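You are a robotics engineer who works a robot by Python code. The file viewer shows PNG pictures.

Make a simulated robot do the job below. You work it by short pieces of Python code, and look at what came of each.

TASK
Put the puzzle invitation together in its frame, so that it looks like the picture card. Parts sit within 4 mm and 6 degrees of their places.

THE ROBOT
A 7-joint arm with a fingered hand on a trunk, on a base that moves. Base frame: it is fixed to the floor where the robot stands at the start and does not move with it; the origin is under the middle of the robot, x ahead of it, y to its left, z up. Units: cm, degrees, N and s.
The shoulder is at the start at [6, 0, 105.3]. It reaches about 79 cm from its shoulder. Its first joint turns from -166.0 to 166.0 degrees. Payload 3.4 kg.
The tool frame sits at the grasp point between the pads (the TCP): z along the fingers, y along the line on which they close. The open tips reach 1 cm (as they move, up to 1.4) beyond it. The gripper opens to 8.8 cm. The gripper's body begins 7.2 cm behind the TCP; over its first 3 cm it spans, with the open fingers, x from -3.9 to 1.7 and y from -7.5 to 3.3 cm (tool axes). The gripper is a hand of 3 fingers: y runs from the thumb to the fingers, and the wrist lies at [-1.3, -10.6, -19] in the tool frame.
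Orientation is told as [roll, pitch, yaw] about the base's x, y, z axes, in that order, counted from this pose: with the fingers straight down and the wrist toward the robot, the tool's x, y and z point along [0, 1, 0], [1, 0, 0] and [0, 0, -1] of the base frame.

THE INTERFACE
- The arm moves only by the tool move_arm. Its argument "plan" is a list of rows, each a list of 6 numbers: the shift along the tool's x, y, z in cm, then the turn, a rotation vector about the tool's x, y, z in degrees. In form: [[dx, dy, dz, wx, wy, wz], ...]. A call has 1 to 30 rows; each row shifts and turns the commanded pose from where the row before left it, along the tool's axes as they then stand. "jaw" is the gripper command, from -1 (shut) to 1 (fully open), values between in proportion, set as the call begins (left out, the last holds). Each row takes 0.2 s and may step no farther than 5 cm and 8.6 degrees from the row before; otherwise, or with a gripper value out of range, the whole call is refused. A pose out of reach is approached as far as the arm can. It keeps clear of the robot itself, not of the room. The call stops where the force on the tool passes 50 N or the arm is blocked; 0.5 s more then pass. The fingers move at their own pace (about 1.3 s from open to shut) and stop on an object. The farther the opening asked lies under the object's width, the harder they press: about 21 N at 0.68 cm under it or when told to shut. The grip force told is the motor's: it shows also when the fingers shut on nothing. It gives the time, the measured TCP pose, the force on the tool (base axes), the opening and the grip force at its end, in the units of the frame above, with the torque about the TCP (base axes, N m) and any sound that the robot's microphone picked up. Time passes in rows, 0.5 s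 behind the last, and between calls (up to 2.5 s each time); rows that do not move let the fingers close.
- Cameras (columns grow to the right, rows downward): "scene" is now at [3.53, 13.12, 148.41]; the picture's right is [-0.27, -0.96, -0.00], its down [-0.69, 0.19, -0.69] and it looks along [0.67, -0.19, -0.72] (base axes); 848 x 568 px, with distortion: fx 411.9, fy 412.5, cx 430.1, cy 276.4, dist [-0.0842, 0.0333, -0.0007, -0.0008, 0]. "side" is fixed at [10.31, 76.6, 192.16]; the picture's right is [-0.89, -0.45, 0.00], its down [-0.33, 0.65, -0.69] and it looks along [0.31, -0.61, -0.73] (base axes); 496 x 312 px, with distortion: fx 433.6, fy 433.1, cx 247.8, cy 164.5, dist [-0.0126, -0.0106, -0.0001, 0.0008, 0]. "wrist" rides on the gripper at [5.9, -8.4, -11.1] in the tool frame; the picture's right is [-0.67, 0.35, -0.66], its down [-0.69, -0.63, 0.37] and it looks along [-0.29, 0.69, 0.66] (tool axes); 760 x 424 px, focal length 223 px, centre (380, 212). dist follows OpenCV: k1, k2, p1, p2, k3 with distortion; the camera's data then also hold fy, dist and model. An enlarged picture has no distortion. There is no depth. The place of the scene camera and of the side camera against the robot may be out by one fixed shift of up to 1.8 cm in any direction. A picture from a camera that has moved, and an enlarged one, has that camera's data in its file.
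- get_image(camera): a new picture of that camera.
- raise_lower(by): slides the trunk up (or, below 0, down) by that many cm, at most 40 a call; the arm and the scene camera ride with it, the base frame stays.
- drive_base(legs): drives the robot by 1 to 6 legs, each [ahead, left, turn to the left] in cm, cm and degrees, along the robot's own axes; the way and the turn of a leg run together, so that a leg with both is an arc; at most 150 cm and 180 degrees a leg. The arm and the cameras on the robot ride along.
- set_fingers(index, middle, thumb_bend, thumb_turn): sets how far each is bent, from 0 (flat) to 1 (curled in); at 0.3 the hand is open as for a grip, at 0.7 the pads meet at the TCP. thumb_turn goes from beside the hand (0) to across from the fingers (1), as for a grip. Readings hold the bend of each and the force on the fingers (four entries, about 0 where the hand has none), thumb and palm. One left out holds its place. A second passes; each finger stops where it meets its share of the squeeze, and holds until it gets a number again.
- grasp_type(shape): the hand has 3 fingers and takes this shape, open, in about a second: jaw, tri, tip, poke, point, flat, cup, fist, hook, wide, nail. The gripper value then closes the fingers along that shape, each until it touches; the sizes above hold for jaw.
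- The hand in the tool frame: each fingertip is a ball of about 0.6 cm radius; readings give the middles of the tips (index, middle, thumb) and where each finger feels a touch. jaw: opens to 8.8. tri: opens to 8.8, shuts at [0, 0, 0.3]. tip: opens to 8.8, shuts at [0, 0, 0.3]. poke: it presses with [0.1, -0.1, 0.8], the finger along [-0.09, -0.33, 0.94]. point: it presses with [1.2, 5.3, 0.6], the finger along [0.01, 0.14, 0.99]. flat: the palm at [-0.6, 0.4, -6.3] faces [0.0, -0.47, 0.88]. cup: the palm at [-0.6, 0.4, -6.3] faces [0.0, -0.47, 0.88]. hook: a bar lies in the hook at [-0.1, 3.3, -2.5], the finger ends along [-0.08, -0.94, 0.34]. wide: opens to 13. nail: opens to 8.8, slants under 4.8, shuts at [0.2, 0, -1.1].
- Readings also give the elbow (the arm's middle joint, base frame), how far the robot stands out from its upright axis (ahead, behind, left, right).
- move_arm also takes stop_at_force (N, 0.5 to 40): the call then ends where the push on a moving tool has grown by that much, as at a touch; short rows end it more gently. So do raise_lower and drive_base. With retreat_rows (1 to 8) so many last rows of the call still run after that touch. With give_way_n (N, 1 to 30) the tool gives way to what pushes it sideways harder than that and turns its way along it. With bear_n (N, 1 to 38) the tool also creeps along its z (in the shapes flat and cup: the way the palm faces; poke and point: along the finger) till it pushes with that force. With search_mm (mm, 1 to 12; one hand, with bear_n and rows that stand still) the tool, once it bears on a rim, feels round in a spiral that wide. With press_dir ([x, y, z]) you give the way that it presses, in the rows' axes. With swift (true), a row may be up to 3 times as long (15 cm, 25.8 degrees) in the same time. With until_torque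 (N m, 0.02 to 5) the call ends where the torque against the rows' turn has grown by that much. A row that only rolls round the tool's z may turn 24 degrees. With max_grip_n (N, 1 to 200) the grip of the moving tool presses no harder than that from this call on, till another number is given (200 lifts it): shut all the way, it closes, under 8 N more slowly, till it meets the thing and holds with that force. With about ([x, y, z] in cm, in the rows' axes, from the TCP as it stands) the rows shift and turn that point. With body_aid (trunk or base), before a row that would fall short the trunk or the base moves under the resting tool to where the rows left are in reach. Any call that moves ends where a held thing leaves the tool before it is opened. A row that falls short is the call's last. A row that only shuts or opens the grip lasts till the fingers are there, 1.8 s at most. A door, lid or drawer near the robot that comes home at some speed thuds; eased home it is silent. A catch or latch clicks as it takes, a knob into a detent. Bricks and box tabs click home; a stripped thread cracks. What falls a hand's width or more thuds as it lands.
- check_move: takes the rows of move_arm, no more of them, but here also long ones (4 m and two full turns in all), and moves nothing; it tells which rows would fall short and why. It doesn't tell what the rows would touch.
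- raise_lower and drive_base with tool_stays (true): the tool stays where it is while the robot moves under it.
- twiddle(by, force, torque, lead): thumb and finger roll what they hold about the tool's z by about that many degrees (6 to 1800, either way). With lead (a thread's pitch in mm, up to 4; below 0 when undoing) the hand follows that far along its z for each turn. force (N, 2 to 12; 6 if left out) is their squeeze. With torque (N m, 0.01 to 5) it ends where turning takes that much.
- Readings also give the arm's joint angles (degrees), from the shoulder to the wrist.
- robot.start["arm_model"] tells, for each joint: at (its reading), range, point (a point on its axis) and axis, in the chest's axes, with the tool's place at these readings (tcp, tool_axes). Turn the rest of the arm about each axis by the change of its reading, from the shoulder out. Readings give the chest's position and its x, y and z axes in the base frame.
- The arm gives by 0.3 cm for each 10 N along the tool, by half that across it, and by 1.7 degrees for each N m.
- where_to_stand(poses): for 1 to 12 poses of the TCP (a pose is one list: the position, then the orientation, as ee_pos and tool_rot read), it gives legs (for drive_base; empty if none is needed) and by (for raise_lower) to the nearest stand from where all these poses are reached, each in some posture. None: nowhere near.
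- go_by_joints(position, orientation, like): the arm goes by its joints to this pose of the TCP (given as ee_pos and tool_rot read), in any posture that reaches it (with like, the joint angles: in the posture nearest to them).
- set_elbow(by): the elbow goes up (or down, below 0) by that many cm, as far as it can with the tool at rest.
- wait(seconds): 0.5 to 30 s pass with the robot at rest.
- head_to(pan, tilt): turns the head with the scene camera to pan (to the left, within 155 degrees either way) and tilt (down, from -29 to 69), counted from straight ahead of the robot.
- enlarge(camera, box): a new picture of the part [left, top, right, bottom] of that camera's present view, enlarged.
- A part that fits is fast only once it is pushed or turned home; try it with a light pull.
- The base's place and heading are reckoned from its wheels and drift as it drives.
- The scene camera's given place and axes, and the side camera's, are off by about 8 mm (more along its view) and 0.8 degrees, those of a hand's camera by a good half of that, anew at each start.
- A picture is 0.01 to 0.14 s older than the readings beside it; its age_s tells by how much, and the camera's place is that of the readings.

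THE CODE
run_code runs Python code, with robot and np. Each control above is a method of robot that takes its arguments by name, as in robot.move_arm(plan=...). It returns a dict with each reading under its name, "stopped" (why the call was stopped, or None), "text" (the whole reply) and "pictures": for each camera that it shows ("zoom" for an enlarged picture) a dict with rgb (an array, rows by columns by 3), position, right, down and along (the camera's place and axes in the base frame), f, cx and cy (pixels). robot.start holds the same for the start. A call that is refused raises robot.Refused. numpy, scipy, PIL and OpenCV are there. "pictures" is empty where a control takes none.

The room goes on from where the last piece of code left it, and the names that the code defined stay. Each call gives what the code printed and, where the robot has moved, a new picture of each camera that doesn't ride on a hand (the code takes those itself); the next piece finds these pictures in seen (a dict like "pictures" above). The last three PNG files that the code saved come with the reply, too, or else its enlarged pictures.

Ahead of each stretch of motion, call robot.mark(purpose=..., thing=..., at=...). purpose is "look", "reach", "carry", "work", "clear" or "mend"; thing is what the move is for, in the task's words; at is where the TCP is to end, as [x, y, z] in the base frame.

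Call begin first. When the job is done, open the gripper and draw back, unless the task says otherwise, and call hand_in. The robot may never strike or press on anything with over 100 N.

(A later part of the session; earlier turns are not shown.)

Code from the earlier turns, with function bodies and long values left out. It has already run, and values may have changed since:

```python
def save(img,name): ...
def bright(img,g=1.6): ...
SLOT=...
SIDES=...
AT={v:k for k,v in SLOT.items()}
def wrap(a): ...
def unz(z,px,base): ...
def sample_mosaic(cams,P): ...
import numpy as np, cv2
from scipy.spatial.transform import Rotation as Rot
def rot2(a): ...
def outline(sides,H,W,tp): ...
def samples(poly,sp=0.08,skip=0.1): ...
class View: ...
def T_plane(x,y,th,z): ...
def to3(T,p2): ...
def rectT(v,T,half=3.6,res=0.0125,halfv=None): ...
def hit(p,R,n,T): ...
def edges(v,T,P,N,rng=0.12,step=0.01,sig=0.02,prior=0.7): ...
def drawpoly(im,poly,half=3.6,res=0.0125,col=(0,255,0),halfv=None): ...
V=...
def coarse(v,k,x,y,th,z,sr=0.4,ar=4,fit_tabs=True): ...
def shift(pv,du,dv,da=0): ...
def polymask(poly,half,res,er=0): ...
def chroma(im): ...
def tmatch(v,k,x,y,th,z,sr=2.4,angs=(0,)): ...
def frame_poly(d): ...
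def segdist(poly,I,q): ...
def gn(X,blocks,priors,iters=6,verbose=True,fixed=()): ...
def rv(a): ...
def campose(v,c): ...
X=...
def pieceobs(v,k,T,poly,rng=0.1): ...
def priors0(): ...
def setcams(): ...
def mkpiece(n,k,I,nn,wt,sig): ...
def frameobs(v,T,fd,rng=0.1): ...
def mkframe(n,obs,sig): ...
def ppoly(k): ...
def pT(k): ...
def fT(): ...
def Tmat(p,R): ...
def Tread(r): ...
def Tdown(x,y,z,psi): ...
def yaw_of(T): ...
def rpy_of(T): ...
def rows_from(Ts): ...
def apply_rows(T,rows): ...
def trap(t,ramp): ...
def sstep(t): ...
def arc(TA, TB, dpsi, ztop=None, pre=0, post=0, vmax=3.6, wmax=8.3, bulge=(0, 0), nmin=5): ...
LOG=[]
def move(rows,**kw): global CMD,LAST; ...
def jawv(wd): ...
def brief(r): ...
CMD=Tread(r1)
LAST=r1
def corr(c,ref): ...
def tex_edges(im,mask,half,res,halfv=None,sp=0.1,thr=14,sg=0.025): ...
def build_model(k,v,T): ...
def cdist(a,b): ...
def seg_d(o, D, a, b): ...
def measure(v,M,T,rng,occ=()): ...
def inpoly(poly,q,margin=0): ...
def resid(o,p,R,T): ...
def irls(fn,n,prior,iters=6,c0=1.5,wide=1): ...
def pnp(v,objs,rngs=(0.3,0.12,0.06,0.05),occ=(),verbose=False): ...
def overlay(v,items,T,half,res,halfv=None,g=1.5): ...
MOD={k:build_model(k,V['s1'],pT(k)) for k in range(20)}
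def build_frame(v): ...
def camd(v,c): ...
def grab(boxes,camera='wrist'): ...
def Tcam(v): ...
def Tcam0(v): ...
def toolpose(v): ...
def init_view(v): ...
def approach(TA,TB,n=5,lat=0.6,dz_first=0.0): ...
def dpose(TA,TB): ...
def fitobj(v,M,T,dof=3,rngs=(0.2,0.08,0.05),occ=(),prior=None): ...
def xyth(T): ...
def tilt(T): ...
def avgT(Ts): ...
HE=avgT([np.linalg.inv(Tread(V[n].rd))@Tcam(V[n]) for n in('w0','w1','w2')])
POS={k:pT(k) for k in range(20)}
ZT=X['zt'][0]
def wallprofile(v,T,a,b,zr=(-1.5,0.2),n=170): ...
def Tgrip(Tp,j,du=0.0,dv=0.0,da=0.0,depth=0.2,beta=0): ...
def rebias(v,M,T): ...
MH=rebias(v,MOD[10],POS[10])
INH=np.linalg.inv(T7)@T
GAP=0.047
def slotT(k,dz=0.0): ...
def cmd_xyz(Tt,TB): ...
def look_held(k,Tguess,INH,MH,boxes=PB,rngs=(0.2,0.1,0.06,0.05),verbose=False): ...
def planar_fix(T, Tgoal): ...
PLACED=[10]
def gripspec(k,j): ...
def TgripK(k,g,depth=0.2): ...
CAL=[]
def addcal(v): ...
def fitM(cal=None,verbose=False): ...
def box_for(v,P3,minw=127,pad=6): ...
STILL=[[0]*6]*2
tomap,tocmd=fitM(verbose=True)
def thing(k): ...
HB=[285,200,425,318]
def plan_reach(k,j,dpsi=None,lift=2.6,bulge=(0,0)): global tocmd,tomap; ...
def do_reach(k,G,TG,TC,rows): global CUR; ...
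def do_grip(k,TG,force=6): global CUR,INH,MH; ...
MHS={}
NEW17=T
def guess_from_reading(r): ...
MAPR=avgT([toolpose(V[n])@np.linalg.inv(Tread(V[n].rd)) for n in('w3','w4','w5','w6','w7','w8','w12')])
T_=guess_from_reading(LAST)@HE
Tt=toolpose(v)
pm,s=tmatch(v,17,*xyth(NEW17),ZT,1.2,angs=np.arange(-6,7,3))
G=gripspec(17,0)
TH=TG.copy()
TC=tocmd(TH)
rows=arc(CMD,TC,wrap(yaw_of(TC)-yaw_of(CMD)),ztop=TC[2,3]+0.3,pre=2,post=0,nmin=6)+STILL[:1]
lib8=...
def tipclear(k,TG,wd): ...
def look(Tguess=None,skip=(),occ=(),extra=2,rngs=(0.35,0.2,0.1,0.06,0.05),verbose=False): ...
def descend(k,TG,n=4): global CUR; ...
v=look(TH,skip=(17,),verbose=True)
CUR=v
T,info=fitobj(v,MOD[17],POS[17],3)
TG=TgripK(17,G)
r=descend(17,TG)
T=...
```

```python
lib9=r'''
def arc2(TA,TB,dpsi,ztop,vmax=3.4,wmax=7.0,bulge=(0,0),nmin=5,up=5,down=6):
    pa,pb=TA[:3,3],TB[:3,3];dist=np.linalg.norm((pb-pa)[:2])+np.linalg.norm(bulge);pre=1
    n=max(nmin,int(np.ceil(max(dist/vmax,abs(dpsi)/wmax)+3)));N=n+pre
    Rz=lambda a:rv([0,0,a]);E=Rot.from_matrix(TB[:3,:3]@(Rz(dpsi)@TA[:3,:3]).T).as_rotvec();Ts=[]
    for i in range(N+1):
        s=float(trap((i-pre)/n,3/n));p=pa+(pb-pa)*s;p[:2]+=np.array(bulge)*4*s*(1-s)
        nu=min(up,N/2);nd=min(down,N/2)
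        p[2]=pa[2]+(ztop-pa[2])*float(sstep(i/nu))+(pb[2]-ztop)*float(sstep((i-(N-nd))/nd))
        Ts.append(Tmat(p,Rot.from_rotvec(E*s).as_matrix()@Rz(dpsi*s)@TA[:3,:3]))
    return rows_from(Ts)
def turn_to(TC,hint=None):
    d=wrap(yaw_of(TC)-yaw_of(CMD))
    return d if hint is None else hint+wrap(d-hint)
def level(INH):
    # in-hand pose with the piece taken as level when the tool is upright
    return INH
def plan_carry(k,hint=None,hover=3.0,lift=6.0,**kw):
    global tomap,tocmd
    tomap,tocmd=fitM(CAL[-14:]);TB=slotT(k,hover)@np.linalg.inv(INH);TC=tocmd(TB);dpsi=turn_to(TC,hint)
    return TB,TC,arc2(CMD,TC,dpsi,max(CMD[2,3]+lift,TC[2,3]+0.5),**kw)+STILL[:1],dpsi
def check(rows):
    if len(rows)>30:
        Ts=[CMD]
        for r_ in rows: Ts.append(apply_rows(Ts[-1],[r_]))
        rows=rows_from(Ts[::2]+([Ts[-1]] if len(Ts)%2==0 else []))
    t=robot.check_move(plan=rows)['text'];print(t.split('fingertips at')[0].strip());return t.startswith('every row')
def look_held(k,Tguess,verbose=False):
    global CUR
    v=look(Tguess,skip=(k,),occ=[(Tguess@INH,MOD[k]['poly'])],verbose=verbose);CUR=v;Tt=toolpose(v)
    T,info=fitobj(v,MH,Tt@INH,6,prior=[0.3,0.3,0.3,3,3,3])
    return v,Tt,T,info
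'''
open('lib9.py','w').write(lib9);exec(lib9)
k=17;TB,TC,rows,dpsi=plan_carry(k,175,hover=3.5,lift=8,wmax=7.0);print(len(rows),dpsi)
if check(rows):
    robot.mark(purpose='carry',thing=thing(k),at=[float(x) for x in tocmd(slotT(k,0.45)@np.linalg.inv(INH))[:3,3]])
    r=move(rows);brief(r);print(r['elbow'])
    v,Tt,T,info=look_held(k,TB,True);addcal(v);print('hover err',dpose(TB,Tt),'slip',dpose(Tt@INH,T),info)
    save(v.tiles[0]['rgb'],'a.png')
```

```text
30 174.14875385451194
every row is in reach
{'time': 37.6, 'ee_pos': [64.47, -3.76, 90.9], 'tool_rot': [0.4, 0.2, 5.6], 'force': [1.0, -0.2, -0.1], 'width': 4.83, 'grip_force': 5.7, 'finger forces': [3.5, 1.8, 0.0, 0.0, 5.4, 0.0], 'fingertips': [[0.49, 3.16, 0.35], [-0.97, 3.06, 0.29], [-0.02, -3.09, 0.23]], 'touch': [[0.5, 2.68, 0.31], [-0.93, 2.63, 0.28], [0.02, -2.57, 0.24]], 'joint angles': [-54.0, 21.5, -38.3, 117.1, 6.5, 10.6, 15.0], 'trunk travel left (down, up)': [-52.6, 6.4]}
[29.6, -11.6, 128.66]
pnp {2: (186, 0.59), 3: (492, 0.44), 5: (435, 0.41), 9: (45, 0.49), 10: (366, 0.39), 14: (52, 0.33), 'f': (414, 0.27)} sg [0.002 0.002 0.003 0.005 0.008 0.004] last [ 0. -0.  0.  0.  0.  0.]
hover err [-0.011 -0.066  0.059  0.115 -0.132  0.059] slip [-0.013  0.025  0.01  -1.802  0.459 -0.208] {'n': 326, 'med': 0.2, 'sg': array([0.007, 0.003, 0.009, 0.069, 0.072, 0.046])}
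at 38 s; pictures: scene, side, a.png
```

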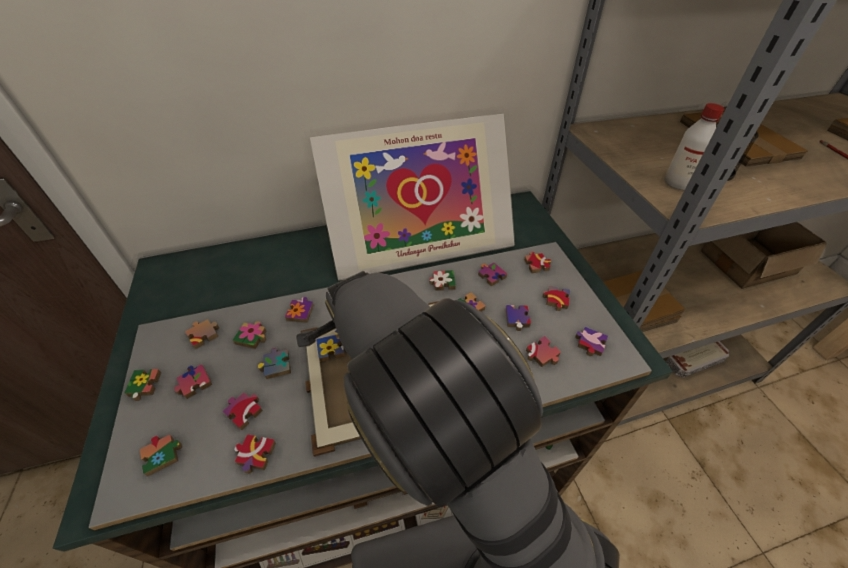

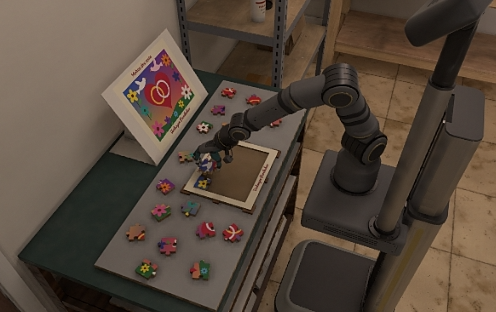

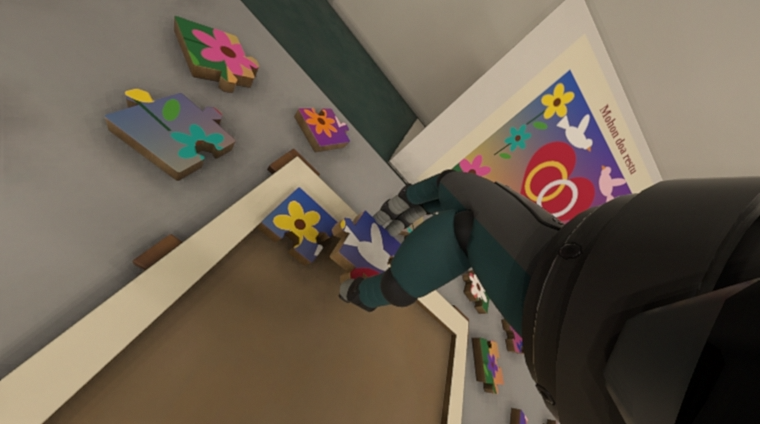

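```python
lib10=r'''
from scipy.optimize import minimize
NB=[(-1,0),(0,-1),(1,0),(0,1)]
def facing(k):
    # points and outward normals of piece k toward placed neighbours or the rim
    out=[];poly=MOD[k]['poly'];i0=0;r_,c_=SLOT[k]
    for j in range(4):
        ns=1 if SIDES[k][j]=='F' else 7;nb=AT.get((r_+NB[j][0],c_+NB[j][1]),'f')
        if nb=='f' or nb in PLACED:
            for i in range(i0,i0+ns):
                a,b=poly[i],poly[(i+1)%len(poly)];t=(b-a)/np.linalg.norm(b-a)
                for p in ((a+t*0.05,b-t*0.05)): out.append((nb,p,np.array([t[1],-t[0]]),j))
        i0+=ns
    return out
def clearances(k,T,F=None,under=True):
    F=F or facing(k);S=slotT(k);c=[]
    for nb,p,n,j in F:
        Pn=(S@np.r_[p,0,1]);d=(T@np.r_[p,-1.2 if under else 0,1])[:2]-Pn[:2]
        if nb!='f': d=d-((POS[nb]@np.linalg.inv(slotT(nb))@Pn)[:2]-Pn[:2])
        c.append(GAP-d@(S[:2,:2]@n))
    return np.array(c)
def clr_report(k,T):
    F=facing(k);c=clearances(k,T,F);return {'ULDR'[j]:round(float(min(ci for ci,f in zip(c,F) if f[3]==j)),3) for j in sorted({f[3] for f in F})}
def bestgoal(k,bias=(0.0,0.0),lam=0.6):
    F=facing(k);S=slotT(k);mk=lambda x:S@T_plane(x[0],x[1],np.degrees(x[2]/2.2),0)
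    c0=clearances(k,S,F);J=np.array([(clearances(k,mk(np.eye(3)[i]*1e-3),F)-c0)/1e-3 for i in range(3)]).T
    def cost(x):
        c=c0+J@x;m=c.min();soft=m-0.004*np.log(np.exp(-(c-m)/0.004).sum())
        return -soft+lam*10*((x[0]-bias[0])**2+(x[1]-bias[1])**2+x[2]**2)
    x=minimize(cost,np.zeros(3),method='Nelder-Mead',options=dict(xatol=1e-4,fatol=1e-6,initial_simplex=np.r_[np.zeros((1,3)),np.eye(3)*0.02])).x
    return mk(x)
def up(T,dz): T=T.copy();T[2,3]+=dz;return T
def rel(k,T):
    D=np.linalg.inv(slotT(k))@T;w=np.degrees(Rot.from_matrix(D[:3,:3]).as_rotvec());return np.r_[D[:3,3],w]
def step_to(k,goal,n,full=False,lat=0.6,still=2,gain=1.0,**kw):
    global HT,HP
    Tt,T=HT,HP
    TB=(goal@np.linalg.inv(T) if full else planar_fix(T,goal))@Tt
    if gain!=1: TB[:2,3]=Tt[:2,3]+(TB[:2,3]-Tt[:2,3])*gain
    c=dpose(Tt,TB);r=move(approach(Tt,TB,n,lat=lat)+[[0]*6]*still,**kw)
    v,HT,HP,info=look_held(k,TB)
    print('cmd',c,'exec err',dpose(TB,HT));print('   piece vs slot',rel(k,HP),'clr',clr_report(k,HP),'F',r['force'],r['finger forces'],info['med'],info['n'])
    return r
'''
open('lib10.py','w').write(lib10);exec(lib10)
T10,info=fitobj(v,MOD[10],POS[10],3);print('10:',rel(10,POS[10]),rel(10,T10),info)
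GOAL=bestgoal(17);print('goal',rel(17,GOAL),clr_report(17,GOAL))
HT,HP=Tt,T
r=step_to(17,up(GOAL,1.37),4,full=True,stop_at_force=3)
save(bright(CUR.tiles[1]['rgb'],1.2),'b.png')
```

```text
10: [-0.018  0.04   0.     0.     0.    -0.045] [-0.018  0.041  0.     0.     0.     0.004] {'n': 366, 'med': 0.4, 'sg': array([0.001, 0.001, 0.033])}
goal [-0.011  0.027  0.     0.     0.     0.166] {'U': 0.052, 'L': 0.04}
cmd [ 0.007  0.062 -2.194  1.688 -0.325  0.313] exec err [ 0.001 -0.026 -0.166 -0.355  0.015  0.189]
   piece vs slot [-0.016  0.005  1.21  -0.315  0.091  0.371] clr {'U': 0.05, 'L': 0.013} F [0.1, -0.4, 0.5] [3.6, 1.8, 0.0, 0.1, 5.4, 0.0] 0.19 324
at 39 s; pictures: scene, side, b.png
```

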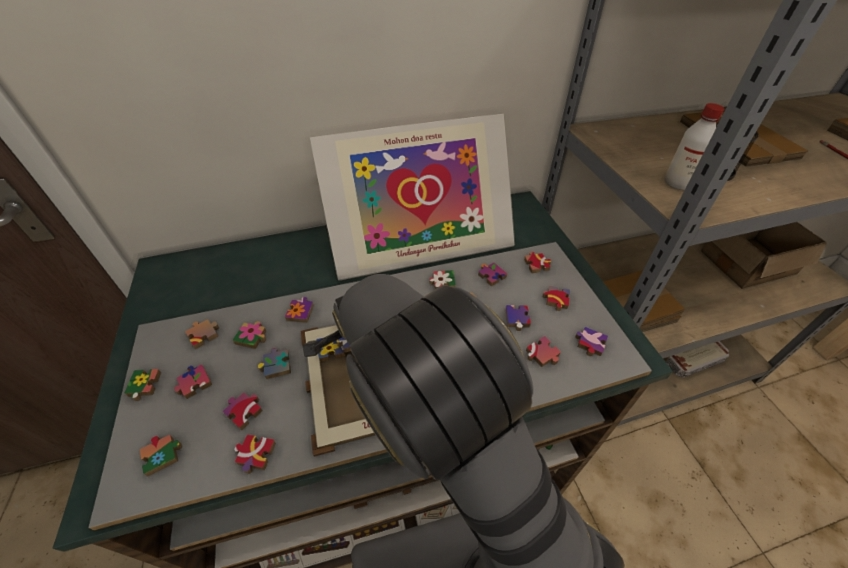

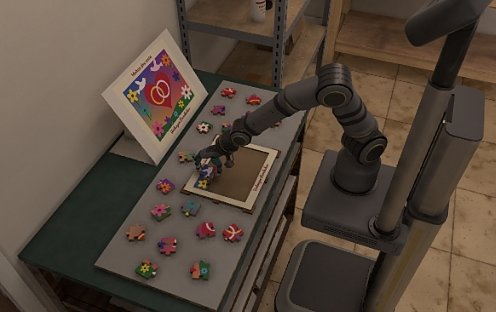

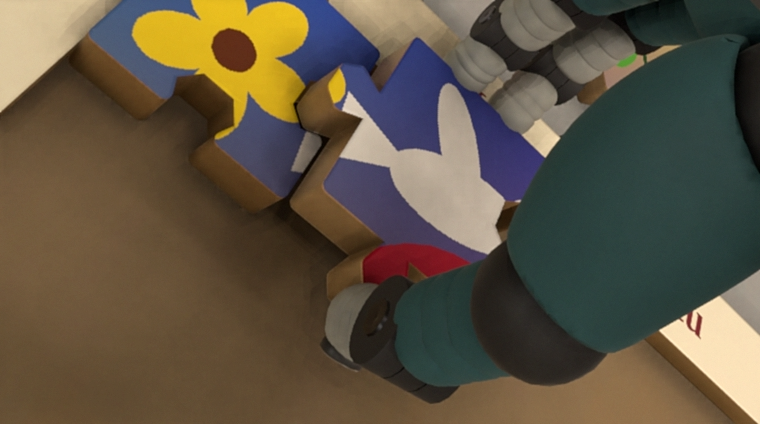

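```python
r=step_to(17,up(GOAL,0.48),3,lat=0.33,stop_at_force=2)
print(r['stopped'])
save(bright(CUR.tiles[1]['rgb'],1.2),'b.png')
```

```text
cmd [ 0.005  0.031 -0.73  -0.     0.    -0.205] exec err [-0.012 -0.02   0.105  0.158 -0.066 -0.369]
   piece vs slot [-0.027  0.013  0.585 -0.179 -0.034 -0.196] clr {'U': 0.066, 'L': 0.031} F [0.4, 0.0, -0.6] [3.6, 1.9, 0.0, 0.0, 5.4, 0.0] 0.18 325
None
at 41 s; pictures: scene, side, b.png
```

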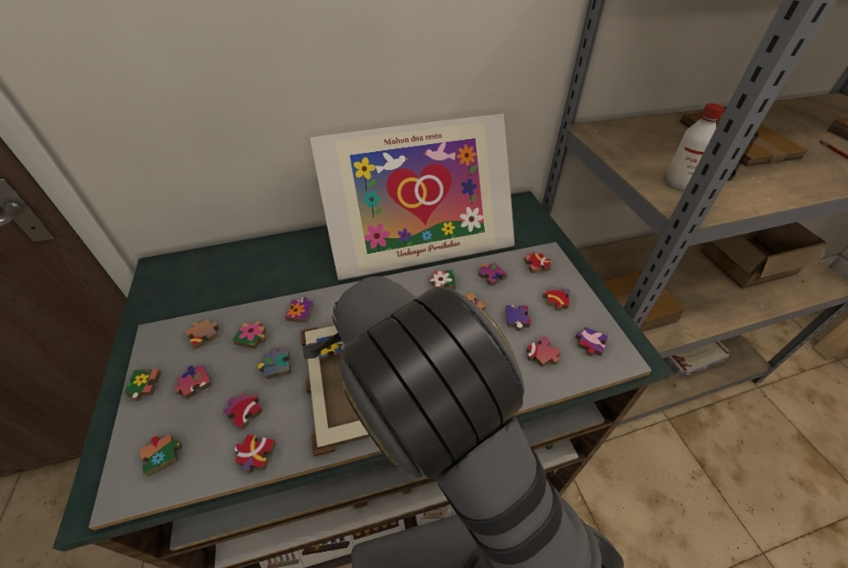

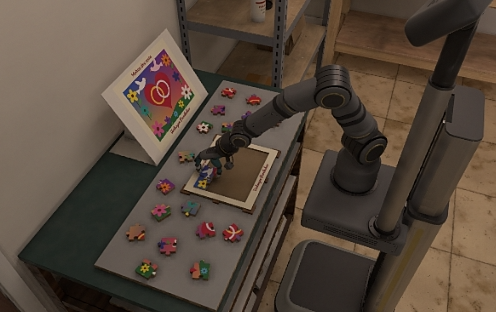

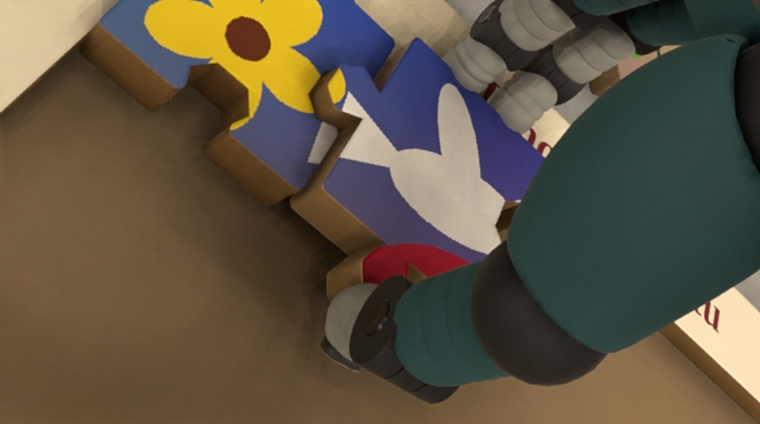

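```python
lib11=r'''
def refresh(v,ks=None,verbose=True):
    for j in (ks or PLACED):
        occ=[(POS[i],MOD[i]['poly']) for i in POS if i!='f' and i!=j and POS[i][2,3]>POS[j][2,3]+0.1 and np.linalg.norm(POS[i][:2,3]-POS[j][:2,3])<9]
        T,info=fitobj(v,MOD[j],POS[j],3,(0.1,0.06,0.04),occ=occ)
        if T is None or info['n']<120 or info['sg'][2]>0.09 or info['med']>0.9: continue
        d=rel(j,T)-rel(j,POS[j])
        if max(abs(d[0]),abs(d[1]),abs(d[5])/25)>0.012:
            if verbose: print('   update',j,rel(j,POS[j])[[0,1,5]],'->',rel(j,T)[[0,1,5]],info['n'],info['med'])
            POS[j]=T
def release(k,G):
    global CUR
    robot.mark(purpose='clear',thing=thing(k),at=[float(x) for x in CMD[:3,3]])
    r=move([[0]*6],jaw=jawv(G['wd']+0.8))
    v=look(HT,skip=(k,),occ=[(slotT(k),MOD[k]['poly'])]);CUR=v
    best=None
    for dz in (0,0.35,0.7):
        T6,i6=fitobj(v,MH,up(T_plane(*xyth(HP),slotT(k)[2,3]),dz),6,(0.3,0.15,0.08,0.05),prior=[0.5,0.5,0.5,6,6,3])
        if T6 is not None and (best is None or i6['n']/(0.3+i6['med'])>best[1]['n']/(0.3+best[1]['med'])): best=(T6,i6)
    T6,i6=best;e=rel(k,T6);print('released',k,e,i6['n'],i6['med'],'fingers',r['finger forces'],[x for x in r if 'sound' in x and r[x]])
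    seated=abs(e[2])<0.07 and np.abs(e[3:5]).max()<1.0
    if seated:
        POS[k],_=fitobj(v,MH,T_plane(*xyth(T6),slotT(k)[2,3]),3,(0.1,0.05));refresh(v)
        print('SEATED',rel(k,POS[k])[[0,1,5]],clr_report(k,POS[k]));PLACED.append(k)
    else: POS[k]=T6;print('NOT SEATED')
    return seated
'''
open('lib11.py','w').write(lib11);exec(lib11)
release(17,G)
save(bright(CUR.tiles[1]['rgb'],1.2),'b.png')
```

```text
released 17 [-0.09   0.04  -0.022  0.134 -0.013 -0.787] 358 0.26 fingers [0.0, 0.0, 0.0, 0.0, 0.0, 0.0] []
SEATED [-0.106  0.049 -0.872] {'U': 0.12, 'L': 0.002}
at 42 s; pictures: scene, side, b.png
```

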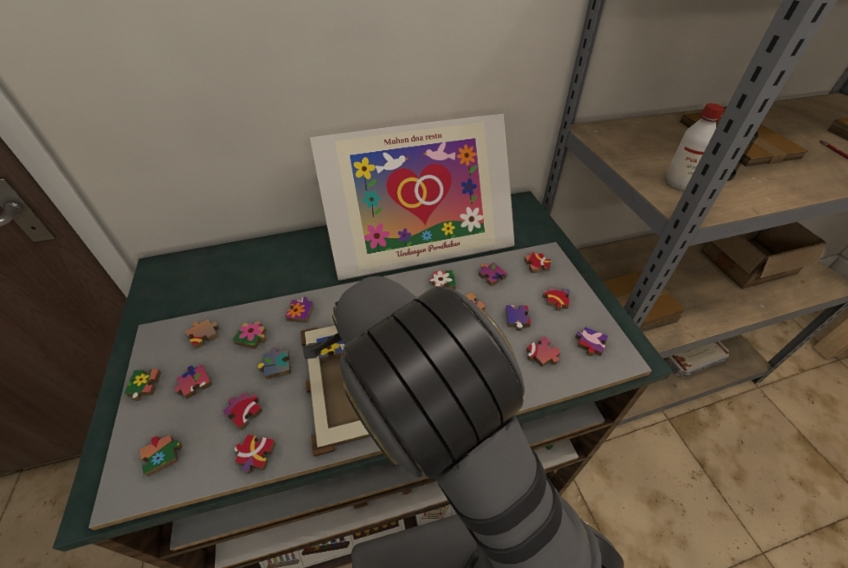

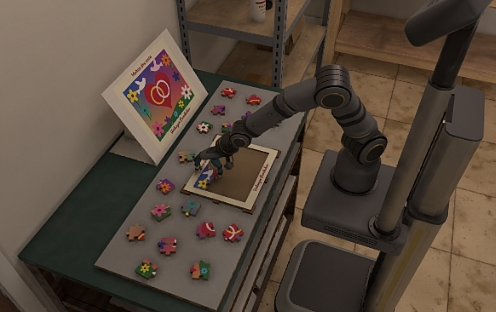

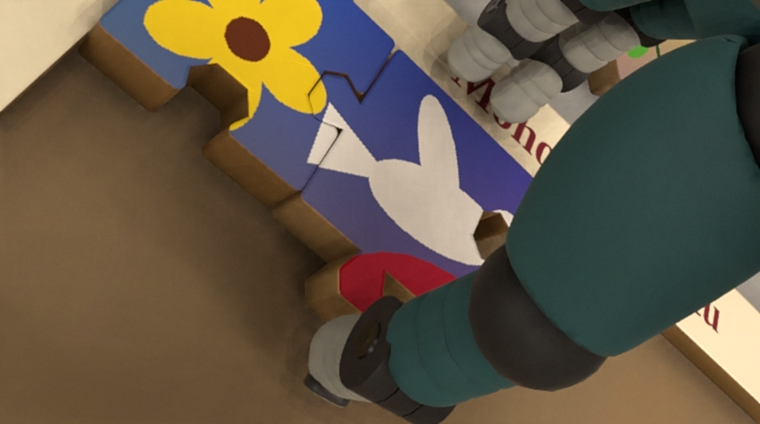

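```python
lib12=r'''
def pick(k,j,hint=None,lift=5.0,force=5,bulge=(0,0),wmax=7.0,depth=0.2,yoff=0.08):
    global tomap,tocmd,CUR,G,TG
    tomap,tocmd=fitM(CAL[-14:]);G=gripspec(k,j);G['du']+=yoff;TG=TgripK(k,G,depth);TH=up(TG,3.0);TC=tocmd(TH);dpsi=turn_to(TC,hint)
    rows=arc2(CMD,TC,dpsi,max(CMD[2,3]+lift,TC[2,3]+1),wmax=wmax,bulge=bulge,up=4)+STILL[:1]
    cl=tipclear(k,TG,G['wd']+1.4);print('pick',k,G['typ'],'rows',len(rows),'turn',round(dpsi),'tip room',cl)
    if min(c[0] for c in cl)<0.25: print('too tight');return False
    if not check(rows+[[0,0,3,0,0,0]]): return False
    robot.mark(purpose='reach',thing=thing(k),at=[float(x) for x in tocmd(TG)[:3,3]])
    r=move(rows,jaw=jawv(G['wd']+1.4));print(r['joint angles'],r['elbow'],r['force'],r['trunk travel left (down, up)'])
    if r['stopped']: return False
    v=look(TH,skip=(k,));CUR=v;addcal(v);print('hover err',dpose(TH,toolpose(v)))
    T,info=fitobj(v,MOD[k],POS[k],3)
    if T is None or info['n']<100 or info['med']>1: print('piece not found',info);return False
    print('piece',dpose(POS[k],T)[[0,1,5]],info['n'],info['med']);POS[k]=T;TG=TgripK(k,G,depth)
    Tt=toolpose(v);Tm=tomap(CMD);TB=TG.copy();TB[2,3]+=0.6*(Tt[2,3]-Tm[2,3])
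    r=move(approach(Tt,TB,4,lat=0.6)+STILL[:1],stop_at_force=4)
    CUR=look(TG,skip=(k,));print('grip pose err',dpose(TG,toolpose(CUR)),r['finger forces'])
    if r['stopped'] or max(r['finger forces'])>1: return False
    addcal(CUR);return grip(k,force)
def grip(k,force=5):
    global CUR,MH,INH
    Tt=toolpose(CUR);e=dpose(TG,Tt)
    if e[2]>0.07 or e[2]<-0.09 or np.abs(e[:2]).max()>0.2:
        TB=Tt.copy();TB[:3,3]-=e[:3]*0.85;move(approach(Tt,TB,1));CUR=look(TB,skip=(k,));print('trimmed, err',dpose(TG,toolpose(CUR)))
    T,info=fitobj(CUR,MOD[k],POS[k],3);POS[k]=T;MH=rebias(CUR,MOD[k],T);MHS[k]=MH
    r=move([[0]*6],jaw=-1,max_grip_n=force);print('width',r['width'],r['finger forces'],'touch',r.get('touch'))
    v=look(toolpose(CUR),skip=(k,));CUR=v;Tt=toolpose(v)
    T,info=fitobj(v,MH,POS[k],6,(0.4,0.2,0.08,0.05),prior=[1,1,0.3,3,3,8]);INH=np.linalg.inv(Tt)@T
    print('grip moved piece (tool axes)',Tt[:3,:3].T@dpose(POS[k],T)[:3],dpose(POS[k],T)[3:],info['n'],info['med'],'tcp over top',round(Tt[2,3]-T[2,3],3))
    return info['med']<0.7 and tilt(T)<4 and r['finger forces'][4]>force*0.5
def carry(k,hint=None,lift=5.5,stop_dz=1.42,**kw):
    global HT,HP,GOAL,INH
    TB,TC,rows,dpsi=plan_carry(k,hint,hover=3.3,lift=lift,**kw);print('carry rows',len(rows),'turn',round(dpsi))
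    if not check(rows+[[0,0,3,0,0,0]]): return False
    robot.mark(purpose='carry',thing=thing(k),at=[float(x) for x in tocmd(slotT(k,0.6)@np.linalg.inv(INH))[:3,3]])
    r=move(rows);print(r['joint angles'],r['elbow'],r['finger forces'],r['trunk travel left (down, up)'])
    if r['stopped']: return False
    v,HT,HP,info=look_held(k,TB);addcal(v);print('hover err',dpose(TB,HT),'slip',dpose(HT@INH,HP),info['n'],info['med'])
    if info['med']>0.7 or tilt(HP)>6: return False
    INH=np.linalg.inv(HT)@HP;refresh(v)
    GOAL=bestgoal(k);print('goal',rel(k,GOAL)[[0,1,5]],clr_report(k,GOAL))
    r=step_to(k,up(GOAL,stop_dz),4,full=True,stop_at_force=3);return not r['stopped']
'''
open('lib12.py','w').write(lib12);exec(lib12)
ok=pick(15,0)
save(bright(CUR.tiles[1]['rgb'],1.2),'a.png')
if ok:
    ok=carry(15);save(bright(CUR.tiles[1]['rgb'],1.2),'b.png')
```

```text
pick 15 FS rows 16 turn 73 tip room [(3.26, 14), (2.57, 14), (3.72, 18)]
every row is in reach
[39.5, 45.2, 6.7, 74.6, 31.2, 75.6, -120.1] [39.01, -32.31, 121.35] [-0.7, -0.5, 1.1] [-52.6, 6.4]
hover err [0.145 0.133 0.008 0.028 0.053 0.132]
piece [ 0.001 -0.003 -0.006] 249 0.35
grip pose err [-0.038 -0.019  0.164  0.06   0.051  0.125] [0.0, 0.0, 0.1, 0.0, 0.0, 0.1]
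trimmed, err [ 0.046 -0.044 -0.02   0.034  0.04   0.12 ]
width 3.98 [2.5, 1.9, 0.1, 0.0, 4.3, 0.0] touch [[0.48, 2.09, 0.25], [-0.91, 2.01, 0.28], [0.02, -2.28, 0.25]]
grip moved piece (tool axes) [ 0.001  0.016 -0.032] [ 0.193  0.77  -1.176] 146 0.12 tcp over top 0.044
carry rows 16 turn -71
every row is in reach
[-42.1, 19.6, -32.1, 118.5, 15.4, 8.8, -2.5] [30.78, -13.46, 128.78] [2.4, 2.0, 0.0, 0.0, 4.5, 0.0] [-52.6, 6.4]
hover err [-0.075 -0.134 -0.108 -0.101 -0.06  -0.003] slip [ 0.034 -0.033 -0.077  0.435  0.42   1.609] 140 0.31
goal [-0.059  0.005  1.263] {'U': 0.057, 'L': 0.008}
cmd [-0.013  0.166 -1.702 -0.33  -0.362 -0.343] exec err [-0.07   0.048  0.083 -0.15   0.122 -0.144]
   piece vs slot [-0.16   0.132  1.523 -0.702  0.315 -1.824] clr {'U': 0.144, 'L': -0.055} F [-0.4, -1.0, 0.1] [2.8, 2.0, 0.0, 0.1, 4.9, 0.0] 0.27 144
at 56 s; pictures: scene, side, a.png, b.png
```

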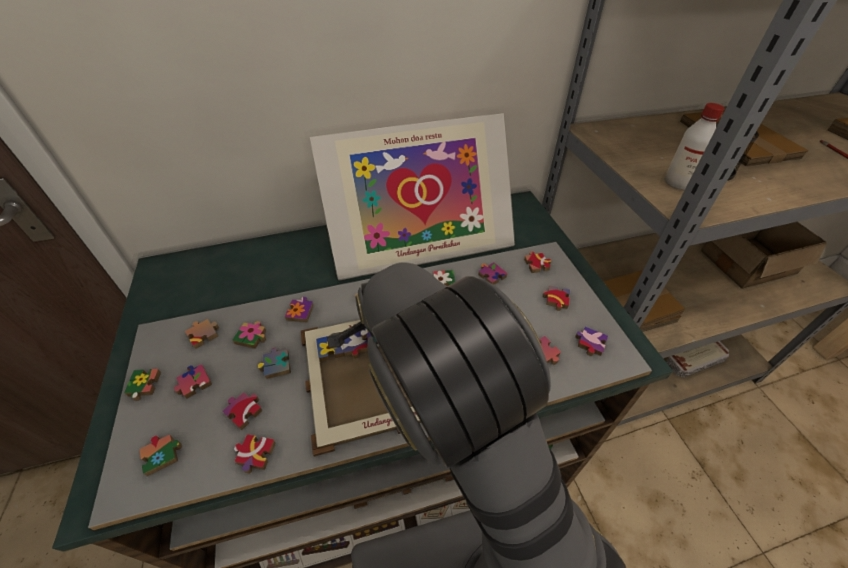

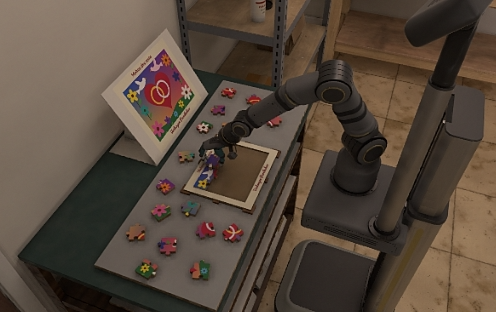

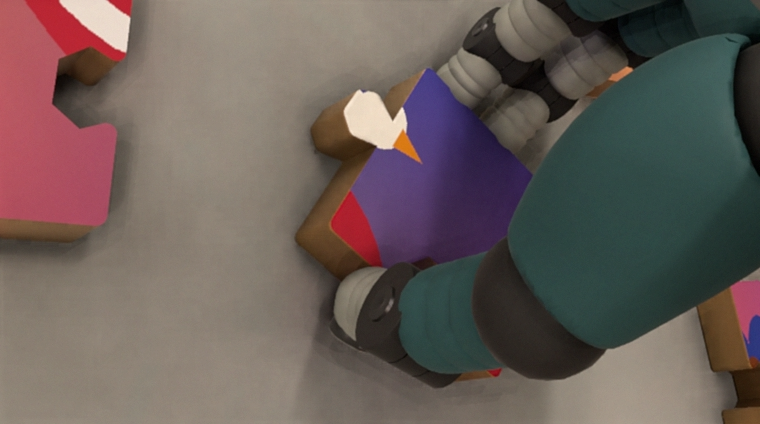

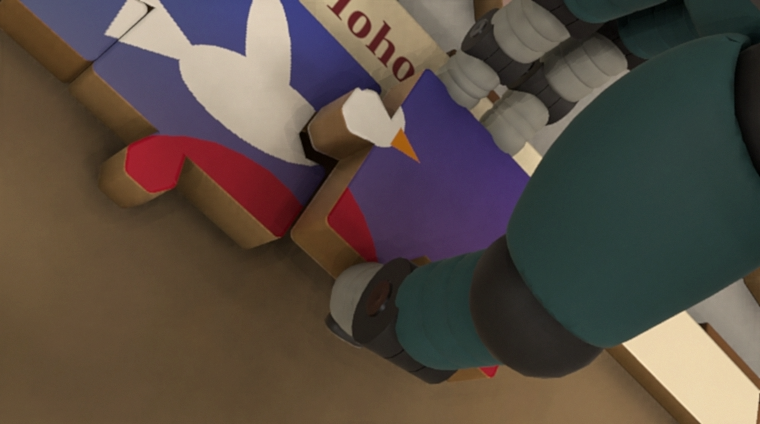

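```python
for e in LOG[-22:]:
    rd=e[2];print(rd['time'],e[1],len(e[0]),rd['width'],rd['grip_force'],rd['bend'],rd['finger forces'][:2],rd['finger forces'][4],rd['fingertips'])
v=CUR;o=measure(v,MH,HP,0.05)
im=overlay(v,[(MOD[15]['poly'],HP,(0,255,0)),(MOD[17]['poly'],POS[17],(0,255,255))],HP,4,0.01)
q=hit(v.p,v.R,o['nn'],HP)
for a in q: cv2.circle(im,(int((4-a[1])/0.01),int((4-a[0])/0.01)),2,(255,0,0),-1)
save(im,'a.png');print(fitobj(v,MOD[15],HP,6)[1],rel(15,fitobj(v,MOD[15],HP,6)[0]),fitobj(v,MH,HP,6)[1])
```

```text
9.8 {'jaw': -1, 'max_grip_n': 6} 1 3.88 6.7 [0.55, 0.54, 0.51, 1.0] [3.2, 1.9] 7.8 [[0.42, 2.37, 0.25], [-0.91, 2.4, 0.35], [0.04, -2.85, 0.37]]
11.8 {'jaw': 0.15909090909090895} 3 5.16 0.1 [0.47, 0.46, 0.46, 1.0] [0.1, 0.0] 0.0 [[0.57, 3.06, 0.3], [-0.89, 3.24, 0.42], [0.06, -3.21, 0.28]]
13.0 {'jaw': -1, 'max_grip_n': 6} 1 3.9 5.5 [0.53, 0.52, 0.52, 1.0] [3.4, 2.3] 5.7 [[0.48, 2.51, 0.33], [-0.81, 2.45, 0.34], [-0.07, -2.66, 0.24]]
16.0 {} 14 3.9 5.7 [0.53, 0.52, 0.52, 1.0] [3.3, 2.4] 5.8 [[0.64, 2.5, 0.27], [-0.92, 2.48, 0.31], [-0.07, -2.66, 0.24]]
16.7 {} 2 3.9 6.1 [0.53, 0.52, 0.52, 1.0] [3.3, 2.3] 5.7 [[0.64, 2.5, 0.27], [-0.92, 2.48, 0.31], [-0.07, -2.66, 0.24]]
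17.5 {'stop_at_force': 2} 2 3.9 6.2 [0.53, 0.53, 0.52, 1.0] [3.8, 2.2] 6.1 [[0.5, 2.44, 0.29], [-0.92, 2.48, 0.31], [-0.07, -2.66, 0.24]]
18.0 {} 1 3.9 5.8 [0.53, 0.53, 0.52, 1.0] [4.0, 2.2] 6.1 [[0.5, 2.44, 0.29], [-0.92, 2.48, 0.31], [-0.07, -2.66, 0.24]]
19.2 {'jaw': 0.18181818181818166} 1 5.27 0.0 [0.47, 0.46, 0.45, 1.0] [0.1, 0.1] 0.0 [[0.5, 3.13, 0.35], [-1.01, 3.16, 0.33], [0.05, -3.33, 0.33]]
25.7 {'jaw': 0.5224703438661622} 30 6.63 0.1 [0.4, 0.4, 0.4, 0.99] [0.0, 0.0] 13.1 [[0.51, 3.94, 0.32], [-0.95, 3.92, 0.39], [-0.04, -4.14, 0.28]]
27.8 {} 9 6.48 0.1 [0.4, 0.4, 0.41, 0.99] [0.0, 0.0] 0.0 [[0.51, 3.94, 0.32], [-0.95, 3.92, 0.39], [0.02, -4.07, 0.19]]
29.5 {'stop_at_force': 4} 5 6.48 0.0 [0.4, 0.4, 0.41, 0.99] [0.0, 0.0] 0.0 [[0.51, 3.94, 0.32], [-0.95, 3.92, 0.39], [0.02, -4.07, 0.19]]
31.0 {'jaw': -1, 'max_grip_n': 6} 1 4.95 5.6 [0.47, 0.47, 0.48, 1.0] [3.7, 1.8] 5.5 [[0.49, 3.16, 0.35], [-0.86, 3.07, 0.39], [0.02, -3.11, 0.32]]
37.6 {} 30 4.83 5.7 [0.48, 0.47, 0.49, 1.0] [3.5, 1.8] 5.4 [[0.49, 3.16, 0.35], [-0.97, 3.06, 0.29], [-0.02, -3.09, 0.23]]
39.3 {'stop_at_force': 3} 6 4.83 6.2 [0.48, 0.47, 0.49, 1.0] [3.6, 1.8] 5.4 [[0.49, 3.16, 0.35], [-0.97, 3.06, 0.29], [-0.02, -3.09, 0.23]]
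40.6 {'stop_at_force': 2} 5 4.83 6.2 [0.48, 0.47, 0.49, 1.0] [3.6, 1.9] 5.4 [[0.45, 3.0, 0.33], [-0.97, 3.06, 0.29], [-0.02, -3.09, 0.23]]
41.7 {'jaw': 0.38610670750252574} 1 6.06 0.1 [0.42, 0.42, 0.43, 0.99] [0.0, 0.0] 0.0 [[0.45, 3.58, 0.33], [-0.92, 3.59, 0.4], [-0.03, -3.73, 0.18]]
45.9 {'jaw': 0.30656125295707115} 16 5.78 0.1 [0.44, 0.44, 0.44, 0.99] [0.1, 0.1] 0.0 [[0.55, 3.48, 0.39], [-1.01, 3.51, 0.29], [0.0, -3.52, 0.29]]
47.6 {'stop_at_force': 4} 5 5.78 0.0 [0.44, 0.44, 0.44, 0.99] [0.0, 0.0] 0.0 [[0.55, 3.48, 0.39], [-1.01, 3.51, 0.29], [0.0, -3.52, 0.29]]
48.1 {} 1 5.78 0.0 [0.44, 0.44, 0.44, 0.99] [0.0, 0.1] 0.1 [[0.55, 3.48, 0.39], [-1.01, 3.51, 0.29], [0.0, -3.52, 0.29]]
49.6 {'jaw': -1, 'max_grip_n': 5} 1 3.98 4.8 [0.53, 0.53, 0.51, 1.0] [2.5, 1.9] 4.3 [[0.52, 2.47, 0.31], [-0.96, 2.54, 0.24], [0.07, -2.75, 0.22]]
54.0 {} 16 3.8 5.2 [0.53, 0.52, 0.52, 1.0] [2.4, 2.0] 4.5 [[0.52, 2.47, 0.31], [-0.95, 2.48, 0.4], [-0.13, -2.65, 0.35]]
55.6 {'stop_at_force': 3} 6 3.83 4.6 [0.53, 0.53, 0.52, 0.99] [2.8, 2.0] 4.9 [[0.55, 2.49, 0.43], [-0.97, 2.55, 0.41], [0.15, -2.64, 0.28]]
{'n': 163, 'med': 0.44, 'sg': array([0.015, 0.006, 0.018, 0.153, 0.105, 0.096])} [-0.159  0.132  1.531 -0.815  0.215 -1.693] {'n': 144, 'med': 0.28, 'sg': array([0.021, 0.008, 0.025, 0.219, 0.156, 0.103])}
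at 56 s; pictures: a.png
```

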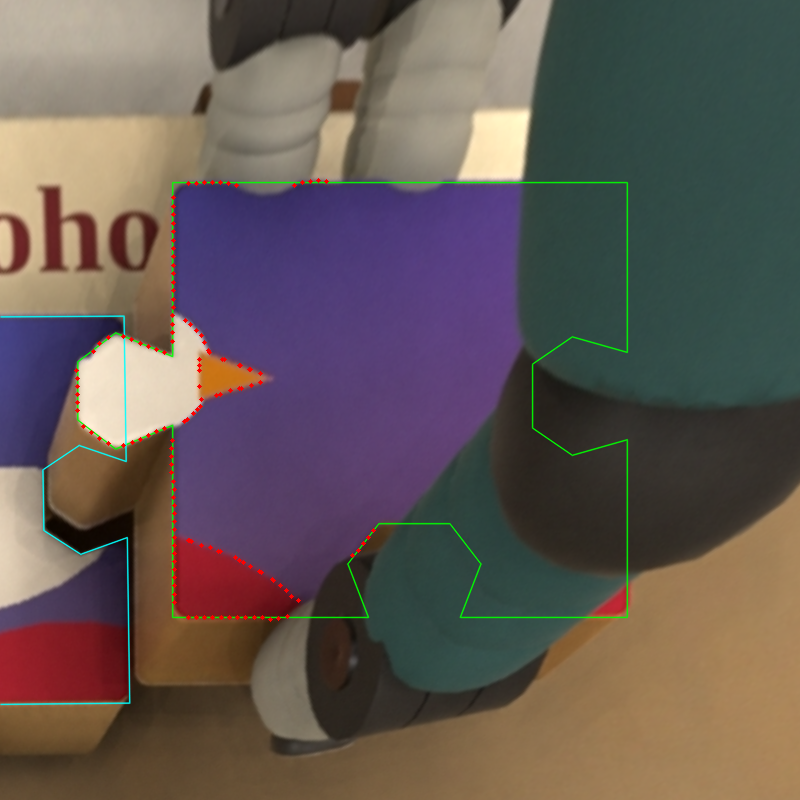

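```python
INH=np.linalg.inv(HT)@HP
for lam in (0.3,0.1,0.03): g_=bestgoal(15,lam=lam);print(lam,rel(15,g_)[[0,1,5]],clr_report(15,g_))
GOAL=bestgoal(15,lam=0.1)
r=step_to(15,up(GOAL,1.33),2,full=True,lat=1,still=1)
save(bright(CUR.tiles[1]['rgb'],1.2),'b.png')
```

```text
0.3 [-0.078  0.002  1.102] {'U': 0.083, 'L': 0.018}
0.1 [-0.124  0.024  0.183] {'U': 0.164, 'L': 0.031}
0.03 [-0.164  0.042 -0.622] {'U': 0.187, 'L': 0.042}
cmd [ 0.018 -0.105 -0.183  0.731 -0.241  2.008] exec err [ 0.031 -0.03  -0.041 -0.044  0.029 -0.006]
   piece vs slot [-0.15  -0.029  1.336  0.311 -0.242  1.837] clr {'U': 0.122, 'L': -0.083} F [0.6, 0.0, 0.5] [3.0, 1.9, 0.0, 0.0, 5.2, 0.1] 0.22 142
at 56 s; pictures: scene, side, b.png
```

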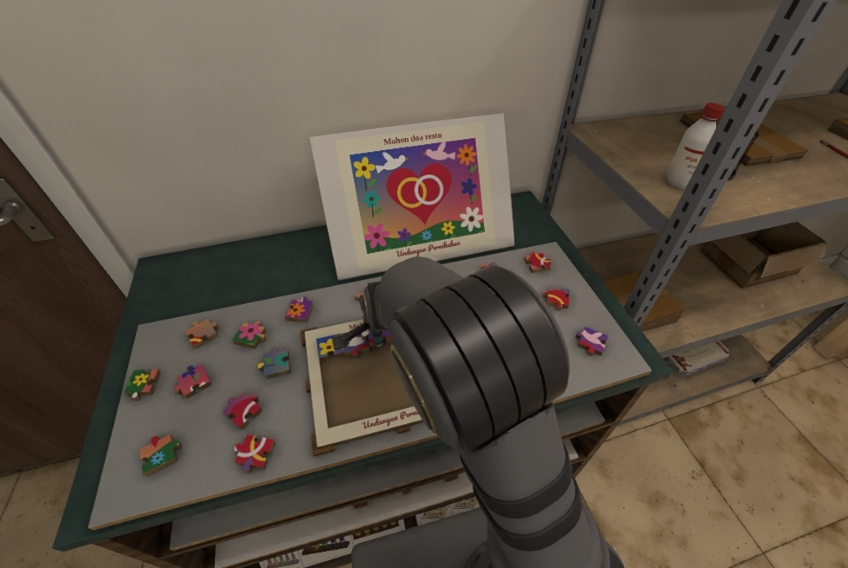

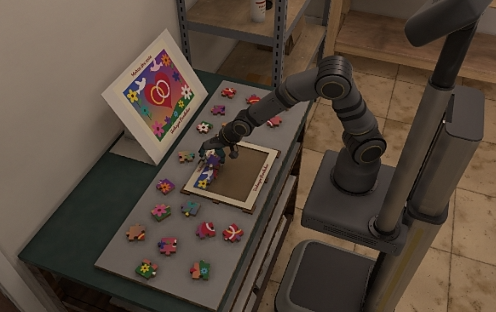

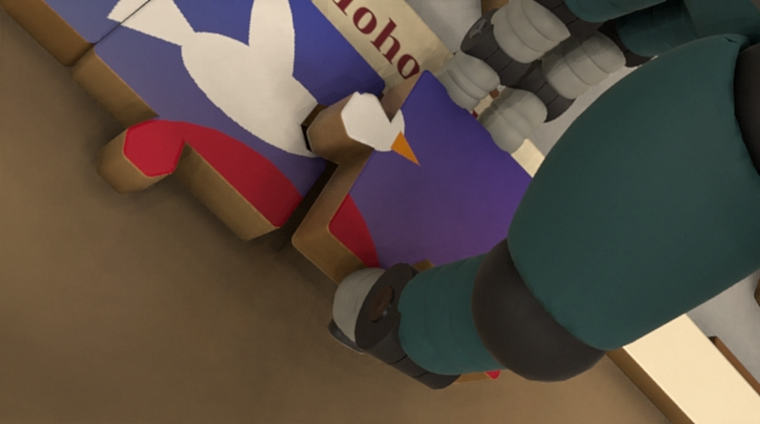

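```python
def quick_inhand():
    v=grab([HB]);T_=HT@HE;v.p=T_[:3,3].copy();v.R=T_[:3,:3].copy()
    T,info=fitobj(v,MH,HP,6,prior=[0.3,0.3,0.3,3,3,3]);return T,info
for i in range(5):
    r=robot.wait(seconds=0.5);LAST=r
    T,info=quick_inhand();print(r['time'],rel(15,T),info['med'],r['finger forces'],r['bend'],r['width'],r['fingertips'])
```

```text
56.9 [-0.147 -0.032  1.334  0.286 -0.225  1.877] 0.23 [3.1, 2.0, 0.1, 0.1, 5.1, 0.1] [0.53, 0.53, 0.51, 1.0] 3.9 [[0.43, 2.43, 0.31], [-0.89, 2.38, 0.32], [0.04, -2.76, 0.17]]
57.4 [-0.15  -0.031  1.337  0.295 -0.197  1.871] 0.24 [3.0, 2.0, 0.0, 0.0, 5.1, 0.0] [0.53, 0.53, 0.51, 1.0] 3.9 [[0.43, 2.43, 0.31], [-0.89, 2.38, 0.32], [0.04, -2.76, 0.17]]
57.9 [-0.148 -0.032  1.335  0.284 -0.205  1.87 ] 0.23 [3.0, 2.0, 0.0, 0.0, 5.1, 0.0] [0.53, 0.53, 0.51, 1.0] 3.9 [[0.43, 2.43, 0.31], [-0.89, 2.38, 0.32], [0.04, -2.76, 0.17]]
58.4 [-0.148 -0.032  1.335  0.28  -0.214  1.876] 0.23 [2.9, 1.9, 0.0, 0.0, 4.9, 0.1] [0.53, 0.53, 0.51, 1.0] 3.9 [[0.43, 2.43, 0.31], [-0.89, 2.38, 0.32], [0.04, -2.76, 0.17]]
58.9 [-0.147 -0.032  1.333  0.293 -0.23   1.877] 0.25 [3.0, 1.9, 0.0, 0.1, 5.1, 0.0] [0.53, 0.53, 0.51, 1.0] 3.9 [[0.43, 2.43, 0.31], [-0.89, 2.38, 0.32], [0.04, -2.76, 0.17]]
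at 59 s; pictures: scene, side, 277_zoom.png, 280_zoom.png, 283_zoom.png
```

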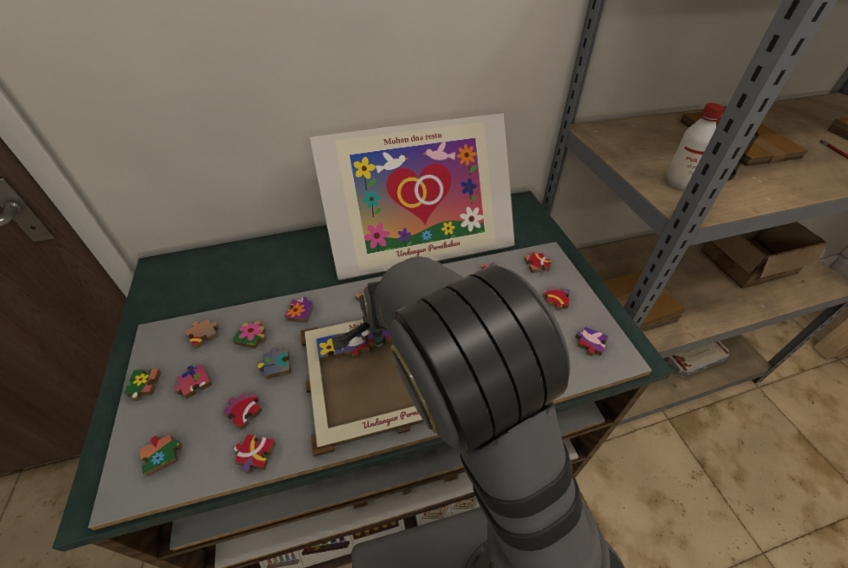

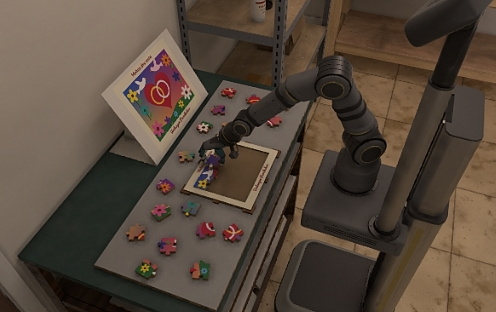

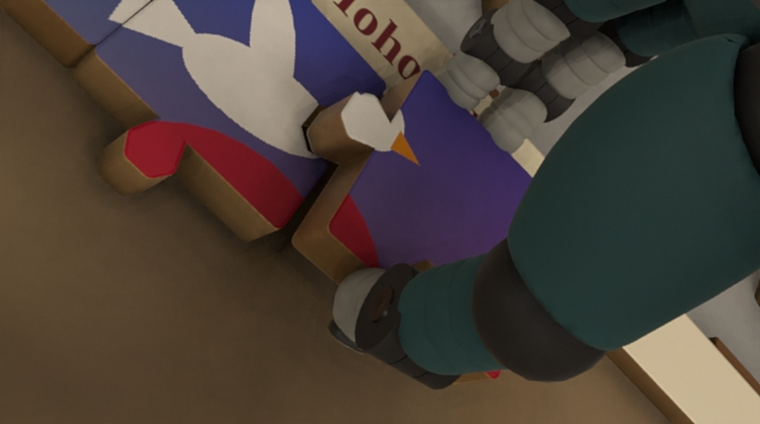

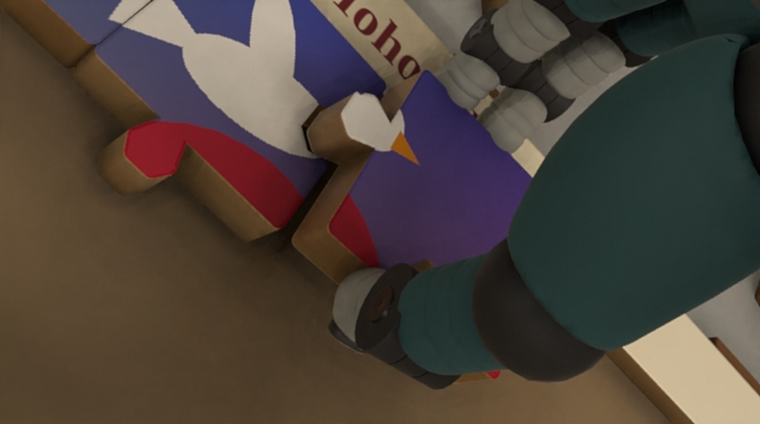

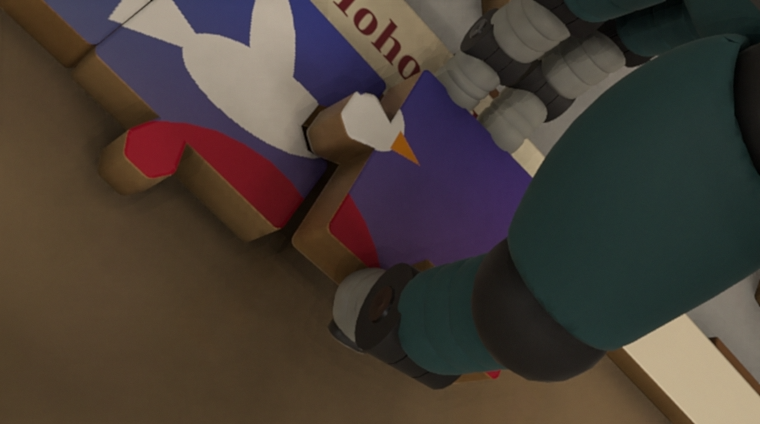

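```python
HP=T;INH=np.linalg.inv(HT)@HP
GOAL=bestgoal(15,lam=0.06);print(rel(15,GOAL)[[0,1,5]],clr_report(15,GOAL))
r=step_to(15,up(GOAL,1.29),1,lat=1,still=1)
if min(clr_report(15,HP).values())>0.005:
    r=step_to(15,up(GOAL,0.5),3,lat=0.33,still=1,gain=0.7,stop_at_force=2)
save(bright(CUR.tiles[1]['rgb'],1.2),'b.png')
```

```text
[-0.15   0.036 -0.353] {'U': 0.184, 'L': 0.039}
cmd [ 0.017  0.059 -0.043  0.    -0.    -2.229] exec err [ 0.06   0.035  0.03   0.058 -0.032  0.274]
   piece vs slot [-0.089  0.059  1.32   0.332 -0.255 -0.073] clr {'U': 0.128, 'L': -0.01} F [-1.0, 0.0, -0.2] [3.0, 2.0, 0.1, 0.1, 5.0, 0.0] 0.22 142
at 60 s; pictures: scene, side, b.png
```

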